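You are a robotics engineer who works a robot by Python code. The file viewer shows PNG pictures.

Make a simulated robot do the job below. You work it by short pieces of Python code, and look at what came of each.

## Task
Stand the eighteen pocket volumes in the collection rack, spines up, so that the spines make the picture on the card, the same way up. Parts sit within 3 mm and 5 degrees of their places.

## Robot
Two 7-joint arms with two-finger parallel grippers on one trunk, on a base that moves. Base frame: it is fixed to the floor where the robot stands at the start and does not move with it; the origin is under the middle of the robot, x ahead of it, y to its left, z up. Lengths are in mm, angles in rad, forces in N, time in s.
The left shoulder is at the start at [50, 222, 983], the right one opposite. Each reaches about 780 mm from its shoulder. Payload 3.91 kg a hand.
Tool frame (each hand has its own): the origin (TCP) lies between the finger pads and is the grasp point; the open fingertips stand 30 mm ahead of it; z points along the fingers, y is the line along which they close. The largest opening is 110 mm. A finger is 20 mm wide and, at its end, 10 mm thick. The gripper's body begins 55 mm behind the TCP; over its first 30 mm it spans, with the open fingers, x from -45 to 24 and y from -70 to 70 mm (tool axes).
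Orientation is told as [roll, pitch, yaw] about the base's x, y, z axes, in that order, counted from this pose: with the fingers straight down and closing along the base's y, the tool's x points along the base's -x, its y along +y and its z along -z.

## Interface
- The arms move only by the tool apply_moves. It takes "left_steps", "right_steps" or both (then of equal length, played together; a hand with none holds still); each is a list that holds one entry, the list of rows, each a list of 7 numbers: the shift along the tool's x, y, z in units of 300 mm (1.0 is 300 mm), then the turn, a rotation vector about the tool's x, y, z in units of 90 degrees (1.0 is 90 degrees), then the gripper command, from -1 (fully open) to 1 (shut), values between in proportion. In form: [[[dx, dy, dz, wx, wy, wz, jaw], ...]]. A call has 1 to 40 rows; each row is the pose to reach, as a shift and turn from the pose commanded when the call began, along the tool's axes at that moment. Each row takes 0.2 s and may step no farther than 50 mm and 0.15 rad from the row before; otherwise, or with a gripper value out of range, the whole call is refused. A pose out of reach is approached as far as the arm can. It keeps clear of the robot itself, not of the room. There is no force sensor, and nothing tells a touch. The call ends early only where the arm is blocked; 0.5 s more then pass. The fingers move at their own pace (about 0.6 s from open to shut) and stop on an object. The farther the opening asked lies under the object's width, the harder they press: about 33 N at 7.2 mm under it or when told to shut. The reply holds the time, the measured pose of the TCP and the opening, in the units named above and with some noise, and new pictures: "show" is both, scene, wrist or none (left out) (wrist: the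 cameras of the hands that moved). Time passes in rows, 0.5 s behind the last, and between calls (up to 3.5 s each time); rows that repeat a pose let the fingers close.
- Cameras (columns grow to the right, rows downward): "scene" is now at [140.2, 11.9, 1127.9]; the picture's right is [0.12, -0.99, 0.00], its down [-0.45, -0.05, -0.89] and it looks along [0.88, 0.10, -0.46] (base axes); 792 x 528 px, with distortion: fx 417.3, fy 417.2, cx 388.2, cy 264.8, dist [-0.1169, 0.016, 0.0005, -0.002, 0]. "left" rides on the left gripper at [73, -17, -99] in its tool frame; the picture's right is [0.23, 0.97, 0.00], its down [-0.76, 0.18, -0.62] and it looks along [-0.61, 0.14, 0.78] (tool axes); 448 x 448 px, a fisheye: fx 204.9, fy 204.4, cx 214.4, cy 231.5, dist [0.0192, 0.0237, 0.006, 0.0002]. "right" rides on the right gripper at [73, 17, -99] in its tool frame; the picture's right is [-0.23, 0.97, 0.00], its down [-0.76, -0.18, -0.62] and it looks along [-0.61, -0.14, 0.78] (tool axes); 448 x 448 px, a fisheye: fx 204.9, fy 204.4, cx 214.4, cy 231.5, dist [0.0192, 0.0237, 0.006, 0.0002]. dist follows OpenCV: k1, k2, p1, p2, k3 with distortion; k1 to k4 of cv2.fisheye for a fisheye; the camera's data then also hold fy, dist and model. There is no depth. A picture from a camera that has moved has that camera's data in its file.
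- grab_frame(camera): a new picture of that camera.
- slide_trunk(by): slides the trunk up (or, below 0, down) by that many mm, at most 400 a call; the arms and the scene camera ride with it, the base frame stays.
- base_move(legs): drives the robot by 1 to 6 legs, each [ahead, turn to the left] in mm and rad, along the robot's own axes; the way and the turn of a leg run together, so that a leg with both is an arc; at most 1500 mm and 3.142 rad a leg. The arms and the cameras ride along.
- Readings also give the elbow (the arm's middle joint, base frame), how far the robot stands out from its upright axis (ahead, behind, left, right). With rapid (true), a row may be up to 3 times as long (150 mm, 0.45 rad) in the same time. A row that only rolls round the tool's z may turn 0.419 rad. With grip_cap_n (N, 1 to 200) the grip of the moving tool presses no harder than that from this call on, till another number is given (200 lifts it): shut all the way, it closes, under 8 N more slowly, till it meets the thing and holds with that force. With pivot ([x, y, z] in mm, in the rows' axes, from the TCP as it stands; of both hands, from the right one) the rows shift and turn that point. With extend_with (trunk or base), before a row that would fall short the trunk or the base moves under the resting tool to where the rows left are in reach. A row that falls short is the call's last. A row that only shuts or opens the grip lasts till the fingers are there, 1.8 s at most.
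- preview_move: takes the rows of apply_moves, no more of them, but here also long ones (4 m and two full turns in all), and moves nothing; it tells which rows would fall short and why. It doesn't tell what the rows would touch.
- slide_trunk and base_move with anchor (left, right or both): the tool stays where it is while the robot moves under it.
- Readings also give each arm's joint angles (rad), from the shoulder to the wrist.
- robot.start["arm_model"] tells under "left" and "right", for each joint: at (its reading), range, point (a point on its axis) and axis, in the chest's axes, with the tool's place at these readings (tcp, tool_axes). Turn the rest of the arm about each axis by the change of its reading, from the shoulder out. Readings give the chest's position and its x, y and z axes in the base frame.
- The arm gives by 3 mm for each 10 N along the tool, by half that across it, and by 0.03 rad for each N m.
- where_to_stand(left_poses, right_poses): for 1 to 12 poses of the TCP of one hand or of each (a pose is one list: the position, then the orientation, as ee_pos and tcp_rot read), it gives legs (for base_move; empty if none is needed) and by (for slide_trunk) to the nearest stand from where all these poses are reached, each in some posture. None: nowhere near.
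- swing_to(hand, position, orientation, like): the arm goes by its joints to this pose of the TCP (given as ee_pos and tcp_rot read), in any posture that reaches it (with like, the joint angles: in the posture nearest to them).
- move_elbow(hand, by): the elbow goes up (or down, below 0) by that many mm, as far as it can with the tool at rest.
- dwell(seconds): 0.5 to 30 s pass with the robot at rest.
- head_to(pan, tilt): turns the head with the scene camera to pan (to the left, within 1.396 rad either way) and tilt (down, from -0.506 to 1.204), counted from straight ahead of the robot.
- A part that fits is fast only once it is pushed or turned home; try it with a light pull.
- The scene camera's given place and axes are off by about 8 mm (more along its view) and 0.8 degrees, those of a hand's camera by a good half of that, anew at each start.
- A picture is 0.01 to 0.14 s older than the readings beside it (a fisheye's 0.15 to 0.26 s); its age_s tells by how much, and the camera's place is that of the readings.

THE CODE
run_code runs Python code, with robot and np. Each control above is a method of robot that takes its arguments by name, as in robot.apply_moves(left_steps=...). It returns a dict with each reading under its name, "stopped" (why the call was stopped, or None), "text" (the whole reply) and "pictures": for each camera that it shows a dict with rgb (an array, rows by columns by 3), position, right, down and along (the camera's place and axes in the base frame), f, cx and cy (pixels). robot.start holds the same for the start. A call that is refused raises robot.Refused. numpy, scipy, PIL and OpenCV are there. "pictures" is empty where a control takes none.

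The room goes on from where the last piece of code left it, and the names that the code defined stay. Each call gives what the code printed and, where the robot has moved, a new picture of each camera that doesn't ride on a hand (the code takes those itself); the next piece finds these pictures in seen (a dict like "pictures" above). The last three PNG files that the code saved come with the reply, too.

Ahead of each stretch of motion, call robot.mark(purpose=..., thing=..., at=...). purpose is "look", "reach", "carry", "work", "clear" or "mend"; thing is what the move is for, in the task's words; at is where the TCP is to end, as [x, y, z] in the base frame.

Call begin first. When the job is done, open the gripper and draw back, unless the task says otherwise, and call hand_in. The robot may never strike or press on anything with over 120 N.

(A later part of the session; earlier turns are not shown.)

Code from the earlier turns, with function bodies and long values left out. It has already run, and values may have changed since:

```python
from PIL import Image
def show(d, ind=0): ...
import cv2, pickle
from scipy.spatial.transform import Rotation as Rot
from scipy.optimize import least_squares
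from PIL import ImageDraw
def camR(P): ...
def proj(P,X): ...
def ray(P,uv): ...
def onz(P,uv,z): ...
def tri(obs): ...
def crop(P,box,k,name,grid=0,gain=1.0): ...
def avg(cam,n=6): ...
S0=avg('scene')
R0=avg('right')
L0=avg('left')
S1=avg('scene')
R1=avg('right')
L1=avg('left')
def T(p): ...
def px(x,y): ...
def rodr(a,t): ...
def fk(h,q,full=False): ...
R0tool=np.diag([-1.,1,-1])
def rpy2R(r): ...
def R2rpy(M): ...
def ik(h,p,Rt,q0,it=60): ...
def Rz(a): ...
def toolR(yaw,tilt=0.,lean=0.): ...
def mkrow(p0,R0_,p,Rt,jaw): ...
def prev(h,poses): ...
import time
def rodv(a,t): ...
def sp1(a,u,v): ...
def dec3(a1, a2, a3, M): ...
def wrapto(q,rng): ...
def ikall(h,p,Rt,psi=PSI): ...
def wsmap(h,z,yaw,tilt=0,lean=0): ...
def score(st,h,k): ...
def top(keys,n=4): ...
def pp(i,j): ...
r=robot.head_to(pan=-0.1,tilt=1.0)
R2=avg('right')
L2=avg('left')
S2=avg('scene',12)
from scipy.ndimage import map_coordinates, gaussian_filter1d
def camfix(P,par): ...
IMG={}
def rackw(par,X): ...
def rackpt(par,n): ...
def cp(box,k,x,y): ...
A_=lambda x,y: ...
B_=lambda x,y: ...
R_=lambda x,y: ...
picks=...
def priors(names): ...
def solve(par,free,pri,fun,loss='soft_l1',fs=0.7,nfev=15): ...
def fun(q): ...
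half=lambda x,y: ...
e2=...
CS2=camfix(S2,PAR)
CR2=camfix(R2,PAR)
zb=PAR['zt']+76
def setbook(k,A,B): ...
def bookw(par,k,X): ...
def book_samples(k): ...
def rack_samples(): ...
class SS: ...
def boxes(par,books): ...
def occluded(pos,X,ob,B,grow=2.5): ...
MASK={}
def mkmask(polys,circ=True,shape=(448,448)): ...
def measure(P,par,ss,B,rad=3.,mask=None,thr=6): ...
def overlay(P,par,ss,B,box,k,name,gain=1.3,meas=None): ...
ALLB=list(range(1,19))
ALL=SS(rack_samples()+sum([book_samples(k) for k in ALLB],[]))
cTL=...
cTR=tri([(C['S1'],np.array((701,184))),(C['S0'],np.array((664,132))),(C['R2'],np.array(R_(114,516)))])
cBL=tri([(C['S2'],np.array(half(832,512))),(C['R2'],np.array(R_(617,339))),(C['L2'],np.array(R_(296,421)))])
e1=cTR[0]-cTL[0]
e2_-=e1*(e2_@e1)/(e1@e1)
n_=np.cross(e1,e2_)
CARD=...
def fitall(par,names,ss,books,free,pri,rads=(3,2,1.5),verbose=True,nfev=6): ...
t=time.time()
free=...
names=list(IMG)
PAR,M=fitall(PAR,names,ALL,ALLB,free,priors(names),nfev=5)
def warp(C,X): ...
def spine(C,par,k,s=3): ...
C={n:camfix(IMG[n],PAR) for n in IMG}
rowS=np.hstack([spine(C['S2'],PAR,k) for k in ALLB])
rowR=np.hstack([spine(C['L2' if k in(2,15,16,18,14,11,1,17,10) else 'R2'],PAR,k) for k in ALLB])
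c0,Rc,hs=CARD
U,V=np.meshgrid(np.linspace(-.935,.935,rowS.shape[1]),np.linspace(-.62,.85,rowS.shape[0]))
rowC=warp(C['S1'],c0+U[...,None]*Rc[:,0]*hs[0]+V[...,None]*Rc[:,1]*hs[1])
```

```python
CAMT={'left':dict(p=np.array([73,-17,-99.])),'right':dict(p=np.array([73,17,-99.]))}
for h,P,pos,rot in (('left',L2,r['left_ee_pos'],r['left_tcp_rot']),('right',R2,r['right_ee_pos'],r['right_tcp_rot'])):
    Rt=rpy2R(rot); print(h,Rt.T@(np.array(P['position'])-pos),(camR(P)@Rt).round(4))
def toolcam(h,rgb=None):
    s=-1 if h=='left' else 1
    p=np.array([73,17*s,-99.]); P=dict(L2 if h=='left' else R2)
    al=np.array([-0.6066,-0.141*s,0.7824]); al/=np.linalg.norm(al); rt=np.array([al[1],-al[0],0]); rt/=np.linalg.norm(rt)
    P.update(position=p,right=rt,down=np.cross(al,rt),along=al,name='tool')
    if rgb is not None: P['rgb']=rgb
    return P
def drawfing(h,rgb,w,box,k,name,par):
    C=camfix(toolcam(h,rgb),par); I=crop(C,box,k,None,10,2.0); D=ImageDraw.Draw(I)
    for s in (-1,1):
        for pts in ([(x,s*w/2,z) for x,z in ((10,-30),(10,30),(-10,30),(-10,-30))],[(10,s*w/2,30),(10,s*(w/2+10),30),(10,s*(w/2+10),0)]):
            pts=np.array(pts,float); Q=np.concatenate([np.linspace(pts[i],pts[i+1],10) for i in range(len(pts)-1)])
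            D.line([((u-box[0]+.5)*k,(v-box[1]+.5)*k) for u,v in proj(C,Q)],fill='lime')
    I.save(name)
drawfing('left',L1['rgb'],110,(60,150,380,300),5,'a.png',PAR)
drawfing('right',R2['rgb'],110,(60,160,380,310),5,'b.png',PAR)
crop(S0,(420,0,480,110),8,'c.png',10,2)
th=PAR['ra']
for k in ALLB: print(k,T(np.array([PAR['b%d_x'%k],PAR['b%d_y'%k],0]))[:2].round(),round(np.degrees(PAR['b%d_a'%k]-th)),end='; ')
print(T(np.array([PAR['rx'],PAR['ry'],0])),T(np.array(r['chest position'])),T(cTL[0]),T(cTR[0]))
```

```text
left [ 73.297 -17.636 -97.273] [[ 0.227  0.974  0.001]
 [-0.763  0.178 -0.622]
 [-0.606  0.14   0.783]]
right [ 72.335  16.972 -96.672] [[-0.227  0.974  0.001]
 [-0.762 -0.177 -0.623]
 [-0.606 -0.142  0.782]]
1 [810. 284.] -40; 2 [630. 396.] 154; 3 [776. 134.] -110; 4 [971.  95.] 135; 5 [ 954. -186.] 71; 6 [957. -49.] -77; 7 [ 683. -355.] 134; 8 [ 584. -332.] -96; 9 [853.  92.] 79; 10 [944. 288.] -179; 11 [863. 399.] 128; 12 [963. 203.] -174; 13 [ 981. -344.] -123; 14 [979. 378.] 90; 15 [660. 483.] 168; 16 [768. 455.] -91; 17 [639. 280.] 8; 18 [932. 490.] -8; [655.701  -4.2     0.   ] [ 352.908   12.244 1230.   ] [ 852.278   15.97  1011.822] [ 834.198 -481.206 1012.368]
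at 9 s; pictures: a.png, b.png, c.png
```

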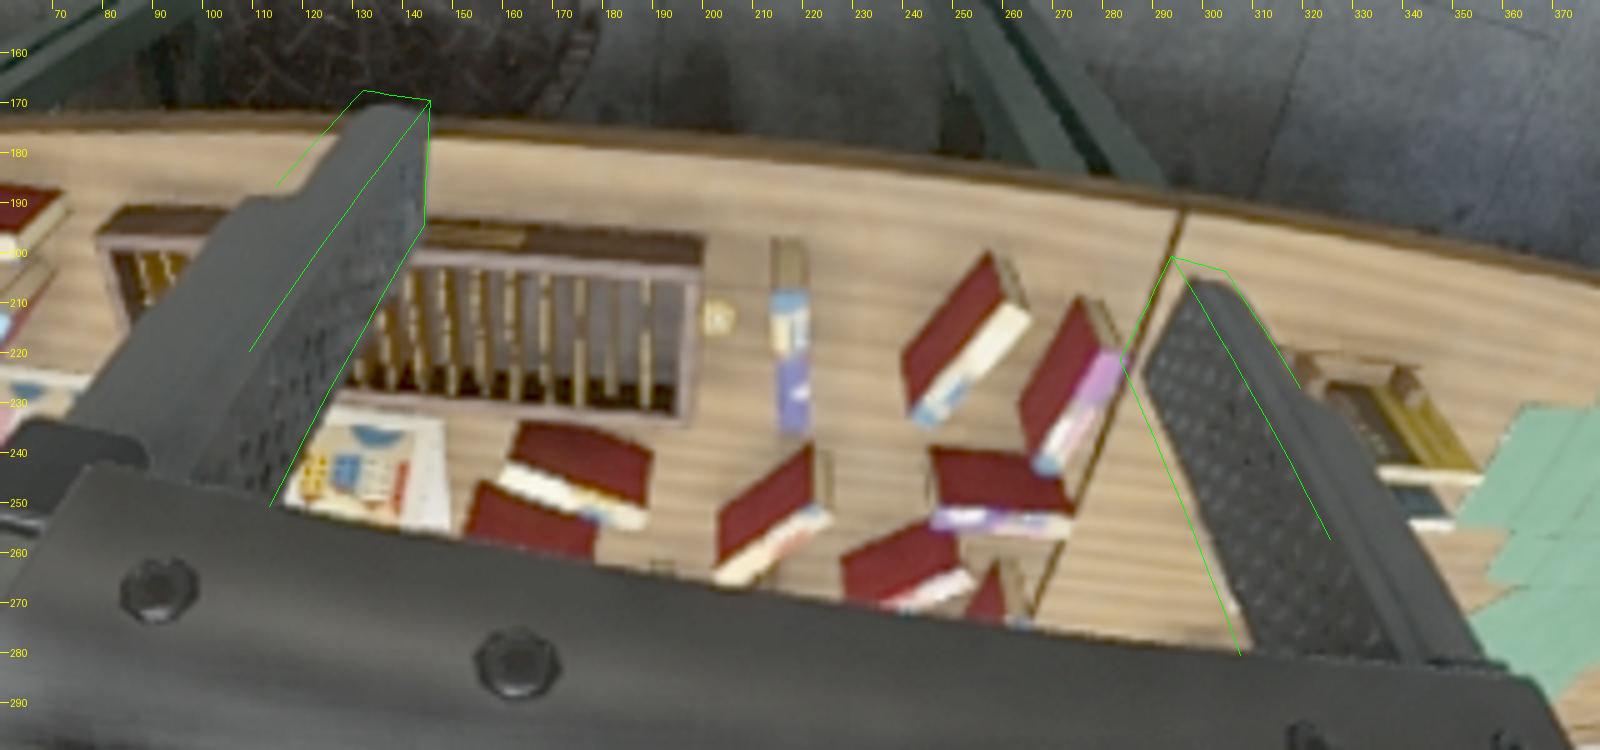

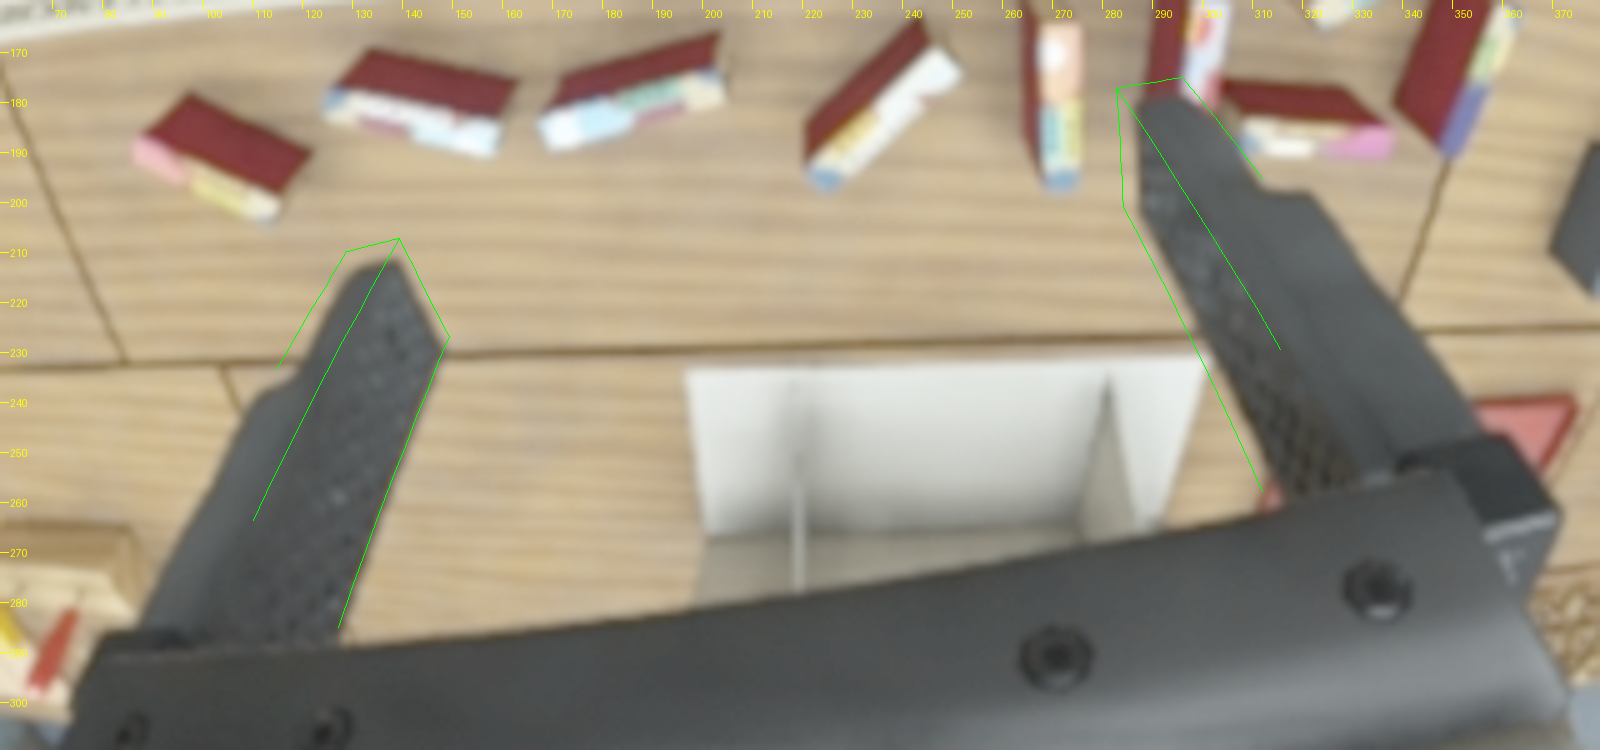

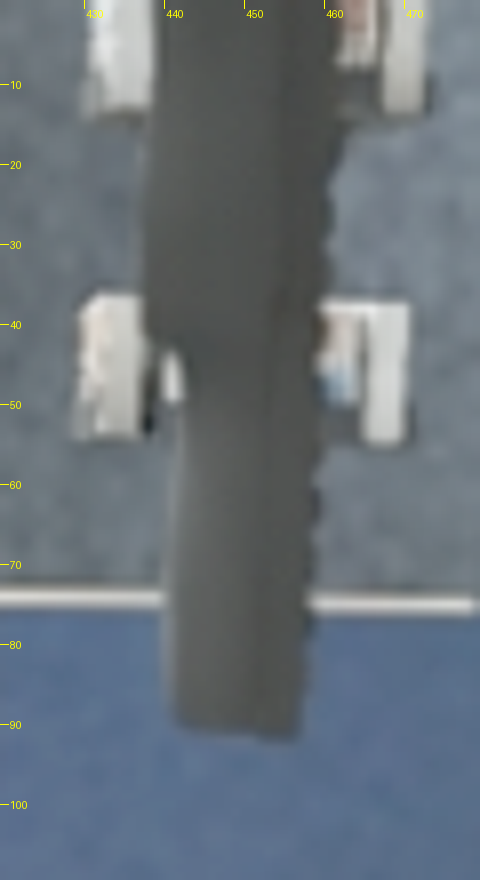

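```python
FPK={'left':[((-1,-1),(143.5,194.5)),((-1,1),(287.7,224.7)),((1,-1),(144.3,173)),((1,1),(297,206.2))],
     'right':[((-1,-1),(148,230)),((-1,1),(287,202)),((1,-1),(138.5,212)),((1,1),(286.8,180.5))]}
TC={h:toolcam(h) for h in ('left','right')}
def fingres(q):
    out=[]
    for h in FPK:
        C=camfix(TC[h],q)
        X=np.array([(s[0]*(9.5+q.get('f_w',0)),s[1]*(55+q.get('f_o',0)),30+q.get('f_z',0)) for s,_ in FPK[h]])
        out.append((proj(C,X)-np.array([u for _,u in FPK[h]])).ravel()*0.8)
    return np.concatenate(out)
_pri0=priors
def priors(names):
    pr={}
    for c,(t,r_) in dict(scene=(7,10),left=(4,6),right=(4,6)).items():
        for i in range(6): pr['%s_m%d'%(c,i)]=t if i<3 else r_
    for n in names:
        sg=IMG[n].get('sig',(1.0,1.2))
        for i in range(6): pr['%s_e%d'%(n,i)]=sg[0] if i<3 else sg[1]
    pr.update(f_w=.7,f_o=1.,f_z=.5)
    return pr
from scipy.sparse import lil_matrix
def bundle(par,blocks,free,pri,iters=5,fs=0.2):
    # blocks: list of (residual function, predicate on key, robust?)
    keys=list(free)+list(pri); par=dict(par)
    for k in keys: par.setdefault(k,0.)
    ip=np.r_[np.zeros(len(free)),0.5/np.array(list(pri.values()))]
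    for it in range(iters):
        x=np.array([par[k] for k in keys]); Hs=np.diag(ip**2+1e-6); g=ip**2*x
        for f,dep,rob in blocks:
            r0=f(par)
            if len(r0)==0: continue
            ids=[i for i,k in enumerate(keys) if dep(k)]; J=np.zeros((len(r0),len(ids)))
            for c,i in enumerate(ids):
                k=keys[i]; st=1e-5 if (k=='ra' or k.endswith('_a')) else 1e-3; v=par[k]; par[k]=v+st; J[:,c]=(f(par)-r0)/st; par[k]=v
            w=1/(1+(r0/fs)**2) if rob else np.ones(len(r0))
            Hs[np.ix_(ids,ids)]+=J.T@(J*w[:,None]); g[ids]+=J.T@(w*r0)
        dx=-np.linalg.solve(Hs,g)
        for k,d in zip(keys,dx): par[k]=float(par[k]+d)
    return par,dict(zip(keys,0.5*np.sqrt(np.diag(np.linalg.inv(Hs)))))
def imgblock(n,Mn):
    s_,uv,nn=Mn; P=IMG[n]; obs=set(s_.ob.tolist())
    def f(q): return ((proj(camfix(P,q),s_.world(q))-uv)*nn).sum(1)*P.get('w',.5)
    def dep(k):
        if k[0]=='b' and k[1].isdigit(): return int(k[1:k.index('_')]) in obs
        if '_e' in k: return k.startswith(n+'_e')
        if '_m' in k: return k.startswith(P['cam'])
        return not k.startswith('f_')
    return f,dep,True
FB=(fingres,lambda k:k.startswith('f_') or '_m' in k,False)
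MEAS=dict(M); FREE=list(free)
t=time.time()
PAR,SD=bundle(PAR,[imgblock(n,MEAS[n]) for n in MEAS]+[FB],FREE,priors(MEAS))
def rep():
    print({k:(round(v,4 if k=='ra' else 2),round(SD.get(k,0),4 if k=='ra' else 1)) for k,v in PAR.items() if '_e' not in k and k[0]!='b'})
print(time.time()-t); rep(); print(fingres(PAR))
# ---------- motion
def jawof(w): return float(np.clip(1-2*w/110,-1,1))
CMD={}
def sync(h,r,yaw_near=None,tilt=0.):
    Rt=rpy2R(r[h+'_tcp_rot']); y=np.arctan2(-Rt[0,1],Rt[1,1])
    if yaw_near is not None: y=(y-yaw_near+np.pi)%(2*np.pi)-np.pi+yaw_near
    old=CMD.get(h)
    CMD[h]=np.r_[r[h+'_ee_pos'],y,tilt,0.,old[6] if old is not None else -1]
def pose(v): return v[:3],toolR(v[3],v[4],v[5])
def wp(p,yaw,tilt=0.,jaw=-1,lean=0.): return np.r_[p,yaw,tilt,lean,jaw]
def smooth(pts,speeds,blend,w=0.142,acc=22.):
    # pts: 7-vectors; speeds: mm a row on each leg; blend: (mm before, mm after) at each inner corner
    pts=[np.array(p,float) for p in pts]; dense=[pts[0]]; vm=[speeds[0]]
    def line(a,b,v,n=60):
        for t in np.linspace(0,1,n)[1:]: dense.append(a+(b-a)*t); vm.append(v)
    a=pts[0]
    for i in range(1,len(pts)):
        if i<len(pts)-1 and blend[i-1]:
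            b0,b1=blend[i-1]; l0=np.linalg.norm((pts[i]-pts[i-1])[:3])+1e-9; l1=np.linalg.norm((pts[i+1]-pts[i])[:3])+1e-9
            p0=pts[i]+(pts[i-1]-pts[i])*min(b0/l0,.5 if i>1 else 1); p1=pts[i]+(pts[i+1]-pts[i])*min(b1/l1,.5 if i<len(pts)-2 else 1)
            line(a,p0,speeds[i-1])
            for t in np.linspace(0,1,60)[1:]: dense.append((1-t)**2*p0+2*t*(1-t)*pts[i]+t*t*p1); vm.append(speeds[i-1]*(1-t)+speeds[i]*t)
            a=p1
        else: line(a,pts[i],speeds[i-1]); a=pts[i]
    D=np.array(dense); d=np.diff(D,axis=0); dl=np.linalg.norm(d[:,:3],axis=1); da=np.linalg.norm(d[:,3:6],axis=1)
    ds=np.maximum(np.maximum(dl,da*48/w),1e-6); v=np.minimum(48.,np.array(vm[1:])*ds/np.maximum(dl,1e-6))
    s=np.cumsum(ds)-ds/2; v=np.minimum.reduce([v,np.sqrt(2*acc*s+25),np.sqrt(2*acc*(ds.sum()-s)+25)])
    for i in range(1,len(v)): v[i]=min(v[i],np.sqrt(v[i-1]**2+2*acc*ds[i]))
    for i in range(len(v)-2,-1,-1): v[i]=min(v[i],np.sqrt(v[i+1]**2+2*acc*ds[i]))
    tt=np.r_[0,np.cumsum(ds/v)]; n=max(1,int(np.ceil(tt[-1])))
    return [np.array([np.interp(x,tt,D[:,j]) for j in range(7)]) for x in np.linspace(0,tt[-1],n+1)[1:]]
def torows(h,traj,start=None):
    p0,R0_=pose(CMD[h] if start is None else start); return [mkrow(p0,R0_,*pose(v),float(np.clip(v[6],-1,1))) for v in traj]
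def check(h,traj):
    if len(traj)>40: traj=[traj[i] for i in np.linspace(0,len(traj)-1,40).round().astype(int)]
    return robot.preview_move(**{h+'_steps':[torows(h,traj)]})['text']
LOG=[]; LAST=r
def go(h,traj,**kw):
    global LAST
    n=int(np.ceil(len(traj)/40))
    for ch in np.array_split(np.arange(len(traj)),n):
        tr=[traj[i] for i in ch]
        r=robot.apply_moves(**{h+'_steps':[torows(h,tr)]},show='none',**kw); LAST=r; CMD[h]=tr[-1].copy()
        p,Rt=pose(CMD[h]); ep=np.array(r[h+'_ee_pos'])-p; er=Rot.from_matrix(rpy2R(r[h+'_tcp_rot'])@Rt.T).as_rotvec()*1e3
        LOG.append((h,CMD[h].copy(),{k:v for k,v in r.items() if k!='pictures'}))
        print('%s t=%.1f rows %d err %s mrad %s w %.1f q %s chest z %.1f'%(h,r['clock'],len(tr),ep.round(1),er.round(0),r[h+'_gripper_width'],np.round(r[h+'_joint angles'],2),r['chest position'][2]))
        if r['stopped'] or np.linalg.norm(ep)>6:
            print(r['text']); raise RuntimeError('stopped: %s'%r['stopped'])
    return r
sync('left',r); sync('right',r)
CMD['right'][:3]=[777.0,136.8,1378.3]; CMD['left'][:3]=[536.1,412.2,1375.9]
def grasp(k,s,depth,t=0.,near=0.,xg=0.,par=None):
    par=par or PAR; yaw=par['b%d_a'%k]+(0 if s>0 else np.pi); yaw=(yaw-near+np.pi)%(2*np.pi)-np.pi+near
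    tip=bookw(par,k,(xg,0,par['H']-depth)); return wp(tip-30*toolR(yaw,s*t)[:,2],yaw,s*t,jawof(46))
def up(v,dz,jaw=None):
    v=v.copy(); v[2]+=dz
    if jaw is not None: v[6]=jaw
    return v
g=grasp(9,-1,24,near=-1.6); pre=up(g,24+30)
tr=smooth([CMD['right'],up(pre,70),pre],[48,30],[(120,50)])
print(len(tr),g,check('right',tr+[g]))
```

```text
5.458044767379761
{'zt': (859.06, np.float64(1.6)), 'rx': (650.55, np.float64(1.0)), 'ry': (75.92, np.float64(0.6)), 'ra': (0.1238, np.float64(0.0016)), 'ha': (210.53, np.float64(0.4)), 'hb': (56.58, np.float64(0.1)), 'wall': (10.25, np.float64(0.1)), 'rim': (48.75, np.float64(0.2)), 'hd': (45.07, np.float64(0.4)), 'pitch': (23.36, np.float64(0.0)), 'flo': (8.08, np.float64(0.3)), 'L': (109.43, np.float64(0.2)), 'T': (20.89, np.float64(0.1)), 'H': (74.01, np.float64(0.2)), 'scene_m0': (2.11, np.float64(1.0)), 'scene_m1': (3.08, np.float64(1.0)), 'scene_m2': (8.96, np.float64(1.5)), 'scene_m3': (-16.94, np.float64(0.9)), 'scene_m4': (5.92, np.float64(1.4)), 'scene_m5': (1.73, np.float64(1.2)), 'left_m0': (-4.66, np.float64(0.4)), 'left_m1': (1.58, np.float64(0.5)), 'left_m2': (4.36, np.float64(1.5)), 'left_m3': (2.77, np.float64(1.6)), 'left_m4': (-5.28, np.float64(1.5)), 'left_m5': (1.84, np.float64(1.4)), 'right_m0': (3.46, np.float64(0.3)), 'right_m1': (-3.24, np.float64(0.5)), 'right_m2': (-1.2, np.float64(1.5)), 'right_m3': (-1.82, np.float64(1.5)), 'right_m4': (-8.71, np.float64(1.4)), 'right_m5': (-0.69, np.float64(1.3)), 'f_w': (-0.59, np.float64(0.2)), 'f_o': (1.16, np.float64(0.6)), 'f_z': (-0.17, np.float64(0.5))}
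[-0.166  1.03  -0.028 -0.697  0.085  0.28   0.07  -0.706 -0.292 -0.692  0.432  0.325  0.005 -0.35  -0.206  0.471]
17 [834.577 195.401 939.073  -1.638  -0.      0.      0.164] every row is in reach
at 9 s; pictures: scene
```

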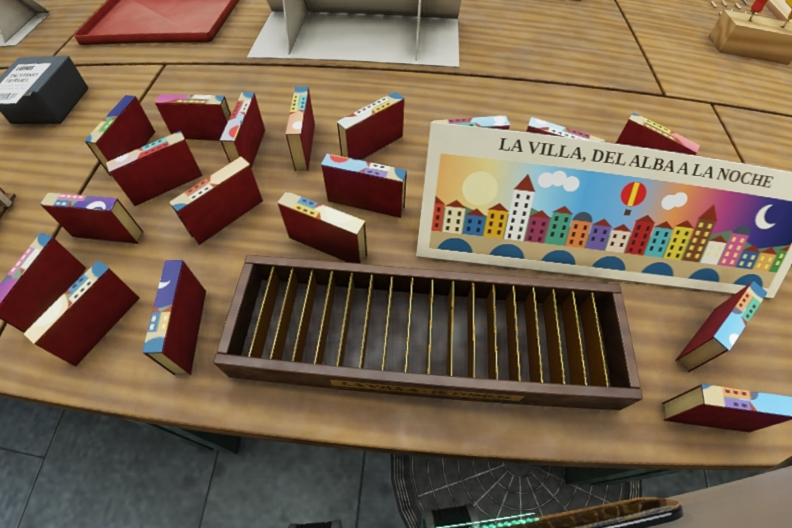

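```python
def cardfit():
    global CARD
    C={n:camfix(IMG[n],PAR) for n in ('S0','S1','S2','R2','L2')}
    a=tri([(C['S1'],np.array((430.5,157))),(C['S2'],np.array(half(862,245))),(C['R2'],np.array(R_(612,468))),(C['L2'],np.array(R_(212,544)))])[0]
    b=tri([(C['S1'],np.array((701,184))),(C['S0'],np.array((664,132))),(C['R2'],np.array(R_(114,516)))])[0]
    c=tri([(C['S2'],np.array(half(832,512))),(C['R2'],np.array(R_(617,339))),(C['L2'],np.array(R_(296,421)))])[0]
    e1=b-a; e1[2]=0; e2=c-a; e2-=e1*(e2@e1)/(e1@e1); n=np.cross(e1,e2)
    CARD=(a+e1/2+e2/2,np.array([v/np.linalg.norm(v) for v in (e1,e2,n)]).T,np.array([np.linalg.norm(e1)/2,np.linalg.norm(e2)/2,2]))
    return a,b,c
print(cardfit())
def boxpts(lo,hi,st=8):
    g=[np.linspace(l,h_,max(2,int(np.ceil((h_-l)/st))+1)) for l,h_ in zip(lo,hi)]
    P=np.stack(np.meshgrid(*g,indexing='ij'),-1).reshape(-1,3)
    return P[(np.isclose(P,lo)|np.isclose(P,hi)).any(1)]
BODY={h:np.vstack([boxpts((-45,-70,-85),(24,70,-55),12),boxpts((-55,-75,-190),(50,75,-85),16),boxpts((40,s*17-28,-130),(98,s*17+28,-80),14)]) for h,s in (('left',-1),('right',1))}
def handpts(h,w): return np.vstack([BODY[h]]+[boxpts((-10,w/2,z0),(10,w/2+t,z1),7)*[1,s,1] for s in (-1,1) for z0,z1,t in ((-3,30,10),(-55,-3,15))])
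def clearance(h,traj,skip=(),held=None,start=None,sub=3):
    # held: (R,p) of the book's frame in the tool
    B=[b for b in boxes(PAR,[k for k in ALLB if k not in skip]) if b[3][1]>1]
    tr=np.array([CMD[h] if start is None else start]+list(traj)); tr=np.concatenate([np.linspace(tr[i],tr[i+1],sub+1)[1:] for i in range(len(tr)-1)])
    best={}
    bp=None if held is None else boxpts((-55,-10.3,0),(55,10.3,74),10)@held[0].T+held[1]
    for i,v in enumerate(tr):
        p,Rt=pose(v); w=max((1-v[6])*55,20)
        for nm,pts in (('hand',handpts(h,w)),('book',bp)):
            if pts is None: continue
            X=pts@Rt.T+p
            for k,c,Rb,hs in B:
                if np.linalg.norm(c-p)-np.linalg.norm(hs)>230: continue
                d=np.abs((X-c)@Rb)-hs; dd=(np.linalg.norm(np.maximum(d,0),axis=1)+np.minimum(d.max(1),0)).min()
                if dd<best.get((nm,k),(1e9,))[0]: best[nm,k]=(round(float(dd),1),round((i+1)/sub,1))
    return sorted(best.items(),key=lambda t:t[1])[:4]
print(clearance('right',tr+[g],skip=(9,)))
NI=[0]
def snap(h,tag='',n=6,sig=(1.2,4.)):
    P=avg(h,n); P['read']={k:P[k] for k in ('position','right','down','along')}
    p,Rt=pose(CMD[h]); c=TC[h]
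    P.update(position=p+Rt@c['position'],right=Rt@c['right'],down=Rt@c['down'],along=Rt@c['along'],cam=h,cmd=CMD[h].copy(),sig=sig)
    NI[0]+=1; P['name']='%s%d%s'%(h[0].upper(),NI[0]+10,tag); IMG[P['name']]=P
    return P
robot.mark(purpose='reach',thing='pocket volume 9',at=list(map(float,g[:3])))
r=go('right',tr)
P=snap('right')
overlay(P,PAR,ALL,boxes(PAR,ALLB),(0,0,448,340),3,'a.png')
```

```text
(array([ 845.886,  117.014, 1009.963]), array([ 889.151, -382.24 , 1010.229]), array([761.368, 109.24 , 863.459]))
[(('hand', -1), (26.2, 18.0)), (('hand', 3), (38.8, 18.0)), (('hand', 4), (45.9, 18.0)), (('hand', 6), (71.9, 18.0))]
right t=12.8 rows 17 err [ 0.5 -0.8 -2.4] mrad [-3.  1. -3.] w 46.1 q [ 1.84  0.06 -2.21  1.22 -1.06  1.12 -0.23] chest z 1231.9
at 13 s; pictures: scene, a.png
```

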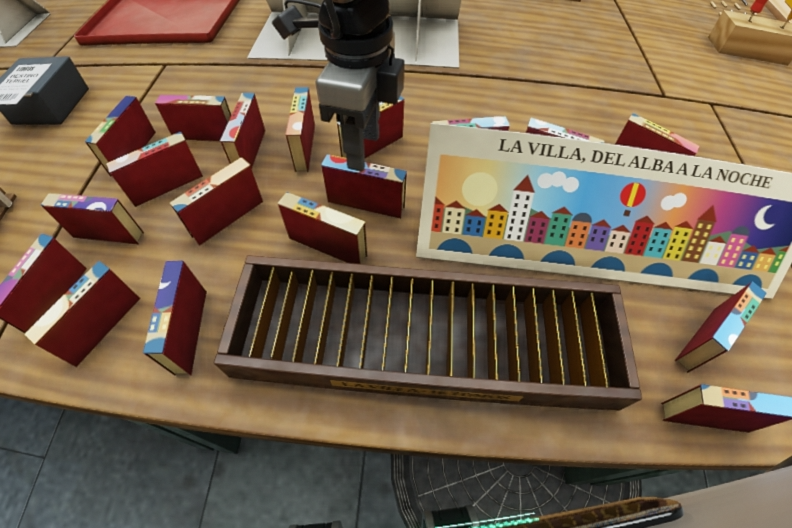

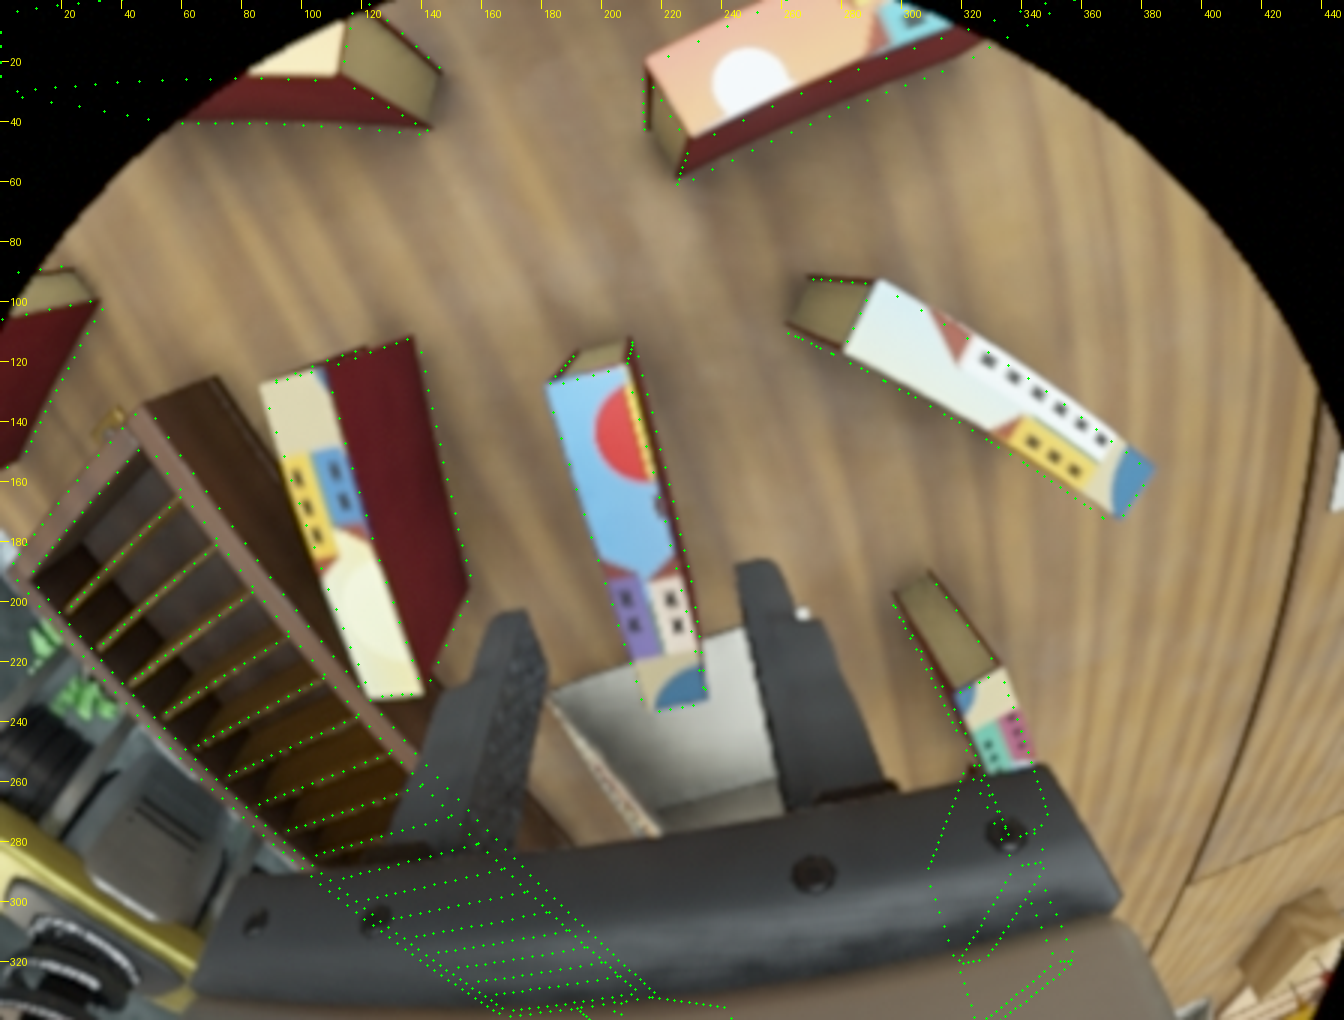

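```python
BODYPOLY={'left':[(0,285),(40,238),(75,232),(119,250),(250,273),(356,280),(448,300),(448,448),(0,448)],
          'right':[(0,330),(78,284),(129,283),(220,275),(312,256),(348,245),(372,255),(374,280),(448,290),(448,448),(0,448)]}
def hull(C,X): return cv2.convexHull(proj(C,X).astype(np.float32))[:,0].round().astype(np.int32)
def fingerpolys(h,w):
    C=camfix(TC[h],PAR)
    return [hull(C,boxpts((-10,w/2,z0),(10,w/2+t,z1),7)*[1,s,1]) for s in (-1,1) for z0,z1,t in ((-3,30,11),(-55,3,19))]
def handmask(h,w,extra=[]): return mkmask([BODYPOLY[h]]+fingerpolys(h,w)+extra)
def addimg(P,books,rads=(5,3,2),ss=None):
    global PAR
    n=P['name']; ss=ss or SS(rack_samples()+sum([book_samples(k) for k in books],[])); B=boxes(PAR,books)
    pri={k:v for k,v in priors([n]).items() if k.startswith(n+'_e')}
    for rad in rads:
        MEAS[n]=measure(P,PAR,ss,B,rad); PAR,sd=bundle(PAR,[imgblock(n,MEAS[n])],[],pri,iters=4,fs=0.1*rad)
    res=imgblock(n,MEAS[n])[0](PAR)/P.get('w',.5)
    print(n,'n',len(res),'med',np.median(np.abs(res)).round(2),'e',np.round([PAR['%s_e%d'%(n,i)] for i in range(6)],1),'sd',np.round(list(sd.values()),2))
def toolpose(P,par=None):
    par=par or PAR; C=camfix(P,par); Ct=camfix(TC[P['cam']],par)
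    Rt=camR(C).T@camR(Ct); return C['position']-Rt@Ct['position'],Rt
def poseerr(P):
    p,Rt=toolpose(P); p0,R0_=pose(P['cmd']); return (p-p0).round(1),(Rot.from_matrix(Rt@R0_.T).as_rotvec()*1e3).round(1)
P['mask']=handmask('right',46); addimg(P,ALLB)
PAR,SD=bundle(PAR,[imgblock(n,MEAS[n]) for n in MEAS]+[FB],FREE,priors(MEAS))
addimg(P,ALLB,(2,))
PAR,SD=bundle(PAR,[imgblock(n,MEAS[n]) for n in MEAS]+[FB],FREE,priors(MEAS))
def rep():
    print(' '.join('%s=%.*f(%.1f)'%(k,4 if k=='ra' else 2,v,SD.get(k,0)) for k,v in PAR.items() if '_e' not in k and k[0]!='b'))
rep(); print('true-cmd',poseerr(P)); print('read-cmd',np.array(P['read']['position'])-P['position'])
p,Rt=toolpose(P); print('book top in tool',Rt.T@(bookw(PAR,9,(0,0,PAR['H']))-p))
print(grasp(9,-1,24,near=-1.6)-g)
overlay(P,PAR,ALL,boxes(PAR,ALLB),(0,80,400,300),4,'a.png')
```

```text
R11 n 397 med 0.2 e [-0.5 -0.7 -1.9 -5.  -1.5 -7.1] sd [0.26 0.37 0.28 1.94 1.2  0.73]
R11 n 395 med 0.16 e [-0.  -0.3 -1.1 -4.  -2.  -6.2] sd [0.25 0.36 0.27 1.91 1.18 0.7 ]
zt=859.28(1.2) rx=651.06(0.7) ry=76.12(0.6) ra=0.1240(0.0) ha=210.42(0.3) hb=56.55(0.1) wall=10.33(0.1) rim=48.69(0.2) hd=45.03(0.3) pitch=23.35(0.0) flo=8.09(0.3) L=109.40(0.2) T=20.84(0.1) H=73.98(0.2) scene_m0=2.17(0.9) scene_m1=2.98(1.0) scene_m2=9.37(1.2) scene_m3=-16.32(0.9) scene_m4=5.66(1.3) scene_m5=1.57(1.2) left_m0=-4.68(0.4) left_m1=1.43(0.5) left_m2=4.51(1.3) left_m3=1.84(1.6) left_m4=-5.12(1.5) left_m5=1.53(1.3) right_m0=3.44(0.3) right_m1=-3.49(0.4) right_m2=-0.90(1.2) right_m3=-3.15(1.4) right_m4=-8.42(1.3) right_m5=-0.35(1.3) f_w=-0.60(0.2) f_o=1.08(0.5) f_z=-0.16(0.5)
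true-cmd (array([-0.3, -0.5, -0.9]), array([-3.9, -2. , -6.2]))
read-cmd [ 1.86   0.406 -1.173]
book top in tool [ 1.042  0.712 58.918]
[0.608 0.254 0.184 0.001 0.    0.    0.   ]
at 13 s; pictures: a.png
```

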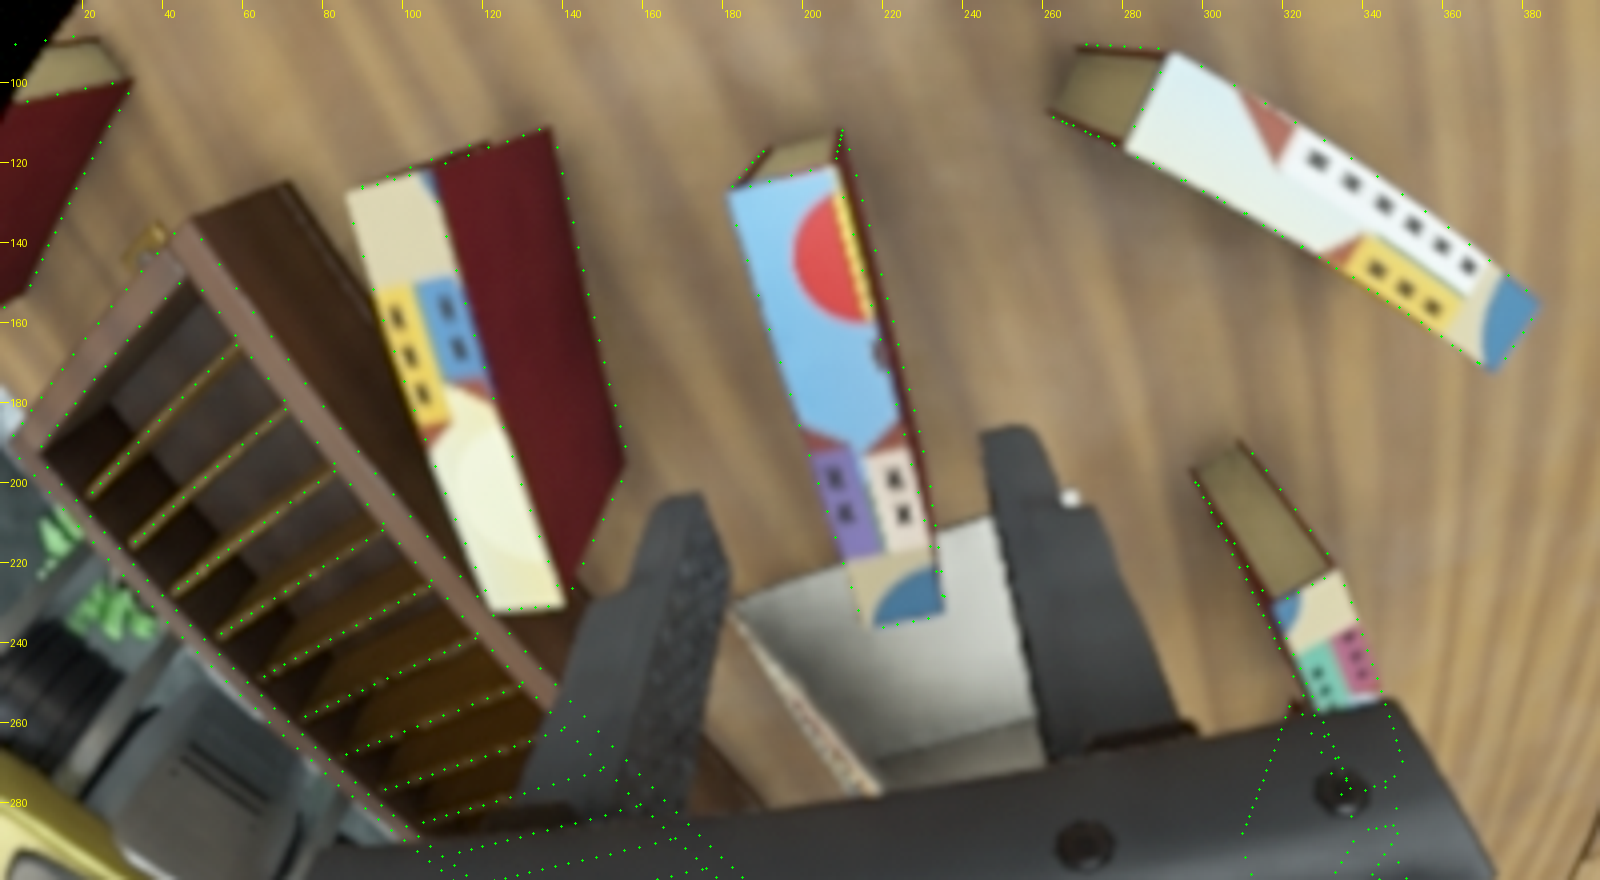

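```python
cardfit()
g=grasp(9,-1,24,near=-1.6)
tr=smooth([CMD['right'],g],[30],[]); tr+= [g.copy(),up(g,0,1)]
r=go('right',tr)
P=snap('right','g'); P['mask']=handmask('right',20)
overlay(P,PAR,ALL,boxes(PAR,ALLB),(60,60,380,300),4,'a.png')
print(r['text'])
```

```text
right t=14.4 rows 5 err [0.2 2.3 0.3] mrad [-5.  0.  1.] w 20.5 q [ 1.71  0.04 -2.2   1.16 -1.15  1.08 -0.22] chest z 1231.2
clock: 14.4
left_ee_pos: [536.2, 412.3, 1375.6]
left_tcp_rot: [0.0, -0.001, 0.318]
left_gripper_width: 110.0
left_joint angles: [-0.072, 2.309, 0.799, 1.702, -0.66, 1.969, -2.47]
left_elbow: [285.7, 489.5, 1438.4]
right_ee_pos: [835.4, 198.0, 939.6]
right_tcp_rot: [0.0, -0.005, -1.636]
right_gripper_width: 20.5
right_joint angles: [1.709, 0.04, -2.203, 1.161, -1.152, 1.075, -0.222]
right_elbow: [746.3, -40.0, 1262.3]
right joints allow a turn about the tool's z of: [3.316, -2.793]
trunk travel left (down, up): [-473.0, 9.0]
robot x, y, heading: [349.6, 56.3, 0.318]
stands out: [575.0, 293.0, 507.0, 293.0]
chest position: [348.0, 56.4, 1231.2]
chest axes: [[0.9498, 0.3127, 0.0], [-0.3127, 0.9498, 0.0], [0.0, 0.0, 1.0]]
head pan, tilt: [-0.099, 1.0]
at 14 s; pictures: scene, a.png
```

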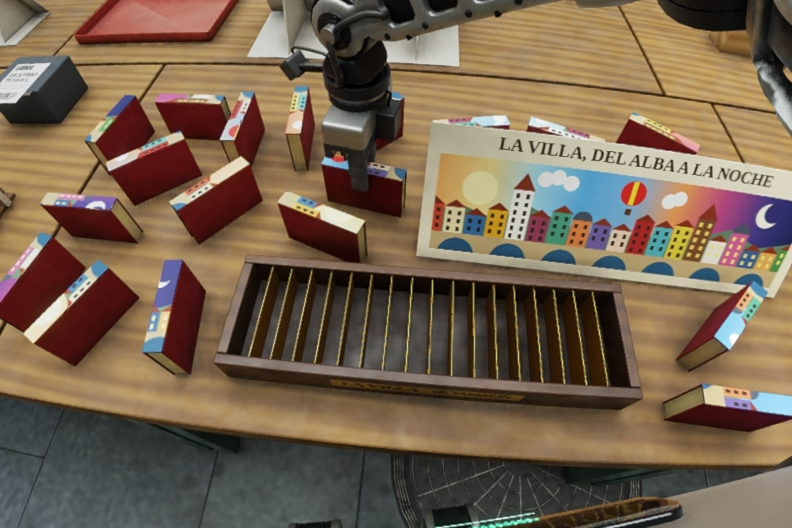

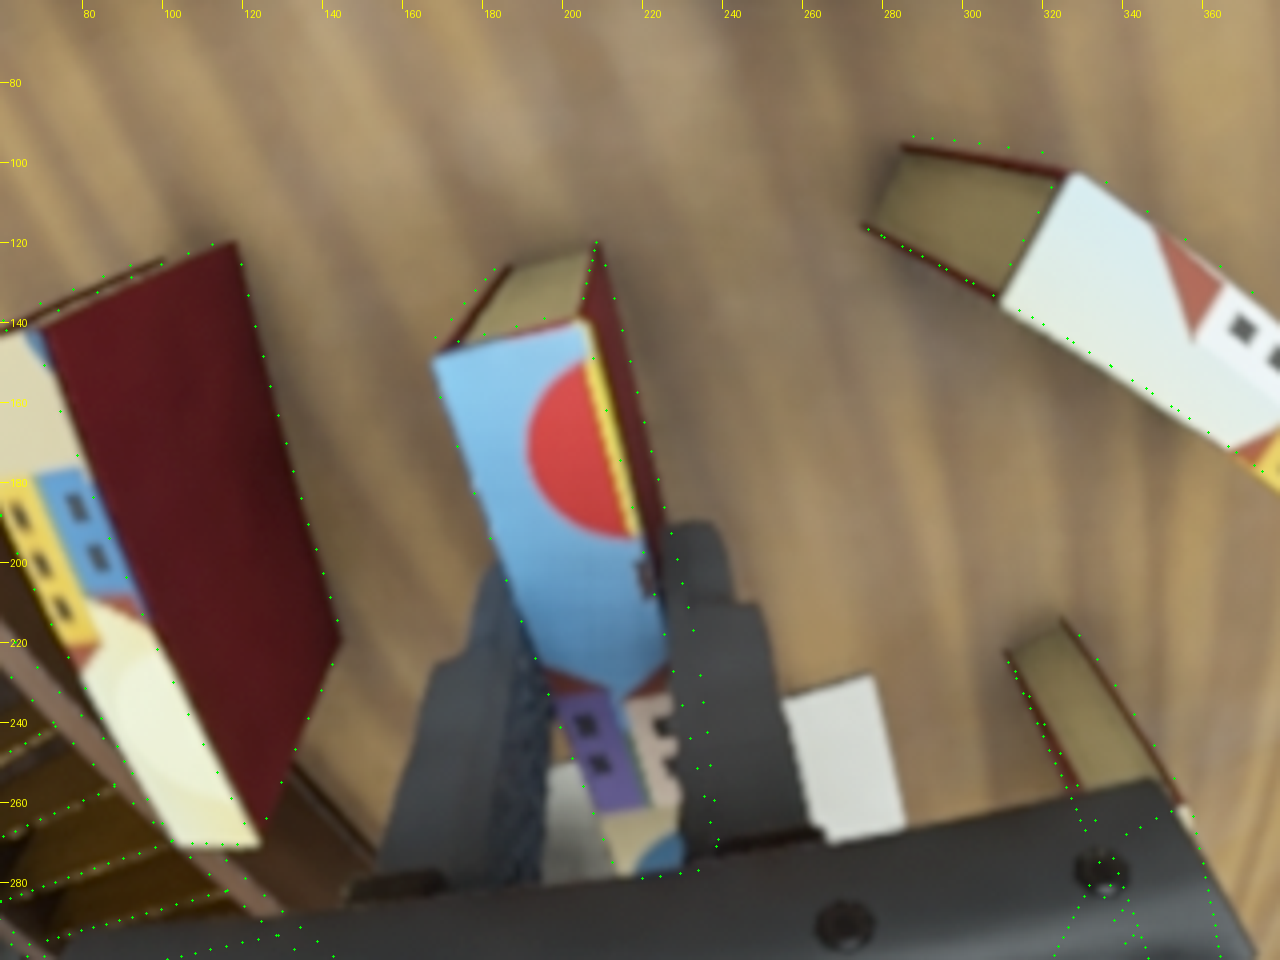

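```python
def heldfit(P,Hb,draw=None,rads=(6,3,2),sig=(4,.5,3,6,25,6)):
    # Hb=(R,p): prior of the book's frame in the tool frame
    h=P['cam']; C=camfix(dict(TC[h],rgb=P['rgb']),PAR); L_,T_,H_=PAR['L']/2,PAR['T']/2,PAR['H']
    cb=Hb[0].T@(C['position']-Hb[1]); sx,sy=np.sign(cb[0]),np.sign(cb[1]); S_=[]
    for s in (-1,1):
        for t in np.linspace(-.95,.95,40): S_.append(((t*L_,s*T_,H_),(1,0,0),0))
    for s in (-1,1):
        for t in np.linspace(-.75,.75,10): S_.append(((s*L_,t*T_,H_),(0,1,0),1))
    for t in np.linspace(.05,.93,16): S_.append(((sx*t*L_,sy*T_,0),(1,0,0),2))
    U=np.array([s[0] for s in S_]); Dv=np.array([s[1] for s in S_],float); kd=np.array([s[2] for s in S_])
    ctr=np.array([0,0,H_-10]); mask=P['mask']
    # the far finger lies behind the spine: unmask the spine itself
    m2=mkmask([BODYPOLY[h]]+[q for i,q in enumerate(fingerpolys(h,20)) if (i>=2)==(h=='right')])
    def Tm(x): 
        Rn=Hb[0]@Rot.from_rotvec(x[3:]*1e-3).as_matrix(); return Rn,Hb[1]+Hb[0]@(ctr+x[:3])-Rn@ctr
    x=np.zeros(6); im=(P['rgb']/255.)**1.4*255
    for rad in rads:
        Rn,pn=Tm(x); X=U@Rn.T+pn; uv=proj(C,X); t=proj(C,X+Dv@Rn.T)-uv; t/=np.linalg.norm(t,axis=1)[:,None]; n=np.c_[-t[:,1],t[:,0]]
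        ok=m2[uv[:,1].round().astype(int),uv[:,0].round().astype(int)]; o=np.arange(-rad-2,rad+2.01,.25)
        pts=uv[:,None,None]+o[None,:,None,None]*n[:,None,None]+np.array([-1.5,0,1.5])[None,None,:,None]*t[:,None,None]
        pr=np.stack([map_coordinates(im[...,c],[pts[...,1],pts[...,0]],order=3).mean(2) for c in range(3)],-1)
        gq=np.linalg.norm(gaussian_filter1d(pr,2,axis=1,order=1),axis=-1)*4
        pk=(gq>=np.roll(gq,1,1))&(gq>np.roll(gq,-1,1))&(np.abs(o)<=rad); j=np.where(pk,gq*np.exp(-.5*(o/(rad*.8))**2),-1).argmax(1); ii=np.arange(len(j))
        ok&=pk[ii,j]&(gq[ii,j]>np.where(kd==2,4,8)); j=np.clip(j,1,len(o)-2); a,b,c=gq[ii,j-1],gq[ii,j],gq[ii,j+1]
        m=uv+(o[j]+.125*(a-c)/(a-2*b+c-1e-9))[:,None]*n
        if rad>3: ok&=kd!=2
        def f(x):
            Rn,pn=Tm(x); rr=((proj(C,U@Rn.T+pn)-m)*n).sum(1)[ok]*.5; fs=.12*rad
            return np.r_[np.sign(rr)*fs*np.sqrt(np.log1p((rr/fs)**2)),0.5*x/np.array(sig)]
        x=least_squares(f,x).x
    Rn,pn=Tm(x); rr=((proj(C,U@Rn.T+pn)-m)*n).sum(1)
    print('held d',x.round(1),'n',[int((ok&(kd==i)).sum()) for i in range(3)],'res',[round(float(np.median(np.abs(rr[ok&(kd==i)]))),2) if (ok&(kd==i)).any() else None for i in range(3)],'top ctr in tool',(Rn@[0,0,H_]+pn).round(1))
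    return Rn,pn
def heldof(k,v,par=None):
    par=par or PAR; p,Rt=pose(v); return Rt.T@Rz(par['b%d_a'%k]),Rt.T@(bookw(par,k,(0,0,0))-p)
def heldpoly(h,Hb): return hull(camfix(TC[h],PAR),boxpts((-55,-10.4,0),(55,10.4,74),6)@Hb[0].T+Hb[1])
def slotpose(k,Hb,z,near,dx=0,dy=0):
    Rt=Rz(PAR['ra'])@Hb[0].T; p=rackw(PAR,(dx,(9.5-k)*PAR['pitch']+dy,z))-Rt@Hb[1]
    return tovec(p,Rt,near,1)
def tovec(p,Rt,near,jaw):
    e=Rot.from_matrix(Rt@R0tool).as_euler('ZYX')   # Rz(yaw) Ry(tilt) Rx(-lean)
    v=wp(p,(e[0]-near+np.pi)%(2*np.pi)-np.pi+near,e[1],jaw,-e[2]); assert np.allclose(pose(v)[1],Rt,atol=1e-6); return v
Hb0=heldof(9,g); Hb=heldfit(P,Hb0)
P['mask']=handmask('right',20,[heldpoly('right',Hb)]); addimg(P,[k for k in ALLB if k!=9]); print(poseerr(P))
hov=slotpose(9,Hb,PAR['rim']+14,near=-3.0)
g1=CMD['right'].copy(); zc=g1[2]+106
a=g1.copy(); a[2]=zc; b=hov.copy(); b[2]=zc
tr=smooth([g1,a,b,hov],[40,48,25],[(35,60),(60,35)])
print(len(tr),hov,check('right',tr),clearance('right',tr,skip=(9,),held=Hb))
```

```text
held d [-1.8 -0.2 -1.1  1.8  0.1 -1.8] n [42, 10, 16] res [0.11, 0.24, 0.05] top ctr in tool [-1.8  0.2  7.1]
R12g n 240 med 0.17 e [-0.3  1.2  0.2 -0.1  0.4  2.2] sd [0.3  0.34 0.27 2.53 1.31 0.84]
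(array([-0.2,  1.2,  0.2]), array([-0.1,  0.4,  2.2]))
14 [ 651.356   88.124 1003.085   -3.016    0.      -0.002    1.   ] every row is in reach [(('book', -1), (11.6, 4.0)), (('book', 0), (14.1, 14.0)), (('hand', -1), (29.2, 0.3)), (('book', 3), (31.4, 8.0))]
at 14 s; pictures: scene
```

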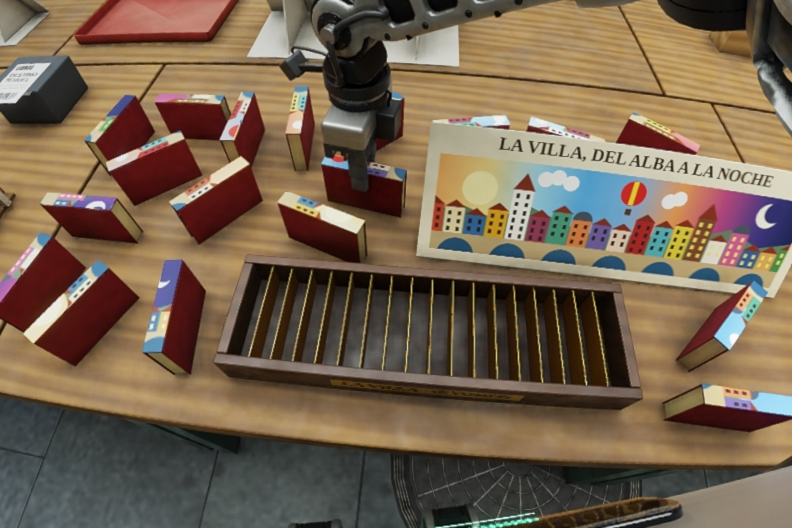

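```python
def tv(u,v,z=0): return Rz(PAR['ra'])@np.array([u,v,z],float)
a[:3]+=tv(0,18)
tr=smooth([g1,a,b,hov],[40,48,25],[(35,60),(60,35)])
print(len(tr),clearance('right',tr,skip=(9,),held=Hb))
robot.mark(purpose='carry',thing='pocket volume 9',at=list(map(float,slotpose(9,Hb,PAR['flo'],-3)[:3])))
r=go('right',tr)
def hoverfit(h,k,Hb,draw='a.png'):
    P=snap(h,'h'); P['mask']=handmask(h,20); Hb=heldfit(P,Hb)
    P['mask']=handmask(h,20,[heldpoly(h,Hb)]); others=[j for j in ALLB if j!=k]; addimg(P,others); print('true-cmd',poseerr(P))
    return P,Hb
def inrack(P,Hb,k):
    p,Rt=toolpose(P); Rr=Rz(PAR['ra']); Rb=Rr.T@Rt@Hb[0]; pb=Rr.T@(p+Rt@Hb[1]-rackw(PAR,(0,(9.5-k)*PAR['pitch'],0)))
    return pb,Rot.from_matrix(Rb).as_rotvec()*1e3
def showhover(P,Hb,k,name='a.png',box=(70,40,370,290),z=4):
    others=[j for j in ALLB if j!=k]; ss=SS(rack_samples()+sum([book_samples(j) for j in others],[]))
    I=crop(P,box,z,None,20,1.5); D=ImageDraw.Draw(I); C=camfix(P,PAR); X=ss.world(PAR)
    uv=proj(C,X[~occluded(C['position'],X,ss.ob,boxes(PAR,others),0)])
    def dots(uv,col):
        for u,v in uv:
            x,y=(u-box[0]+.5)*z,(v-box[1]+.5)*z; D.ellipse([x-1,y-1,x+1,y+1],fill=col)
    ins=(uv>0).all(1)&(uv<447).all(1); uv=uv[ins]; dots(uv[P['mask'][uv[:,1].round().astype(int),uv[:,0].round().astype(int)]],'lime')
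    U=SS(book_samples(1)).u*[PAR['L']/2,PAR['T']/2,PAR['H']]; dots(proj(camfix(TC[P['cam']],PAR),U@Hb[0].T+Hb[1]),'magenta'); I.save(name)
P,Hb=hoverfit('right',9,Hb); print(inrack(P,Hb,9)); showhover(P,Hb,9)
```

```text
14 [(('book', 0), (14.1, 14.0)), (('book', -1), (26.4, 4.3)), (('hand', -1), (29.8, 0.3)), (('book', 3), (30.9, 8.3))]
right t=17.7 rows 14 err [ 0.3  0.9 -0.4] mrad [-2.  1. -4.] w 20.5 q [ 2.34  0.07 -2.44  2.22 -1.12  0.6   1.74] chest z 1231.2
held d [  0.3  -0.2   0.3  -4.  -10.7   0.4] n [39, 10, 16] res [0.14, 0.3, 0.18] top ctr in tool [-1.6  0.3  6.8]
R13h n 552 med 0.16 e [ 0.2 -0.3  1.7 -1.2  3.6  3.9] sd [0.39 0.25 0.21 0.79 1.92 0.61]
true-cmd (array([-0.2, -0.7,  2. ]), array([-1.2,  3.6,  3.9]))
(array([ 0.462, -1.133, 65.021]), array([-4.726, -7.046,  4.257]))
at 18 s; pictures: scene, a.png
```

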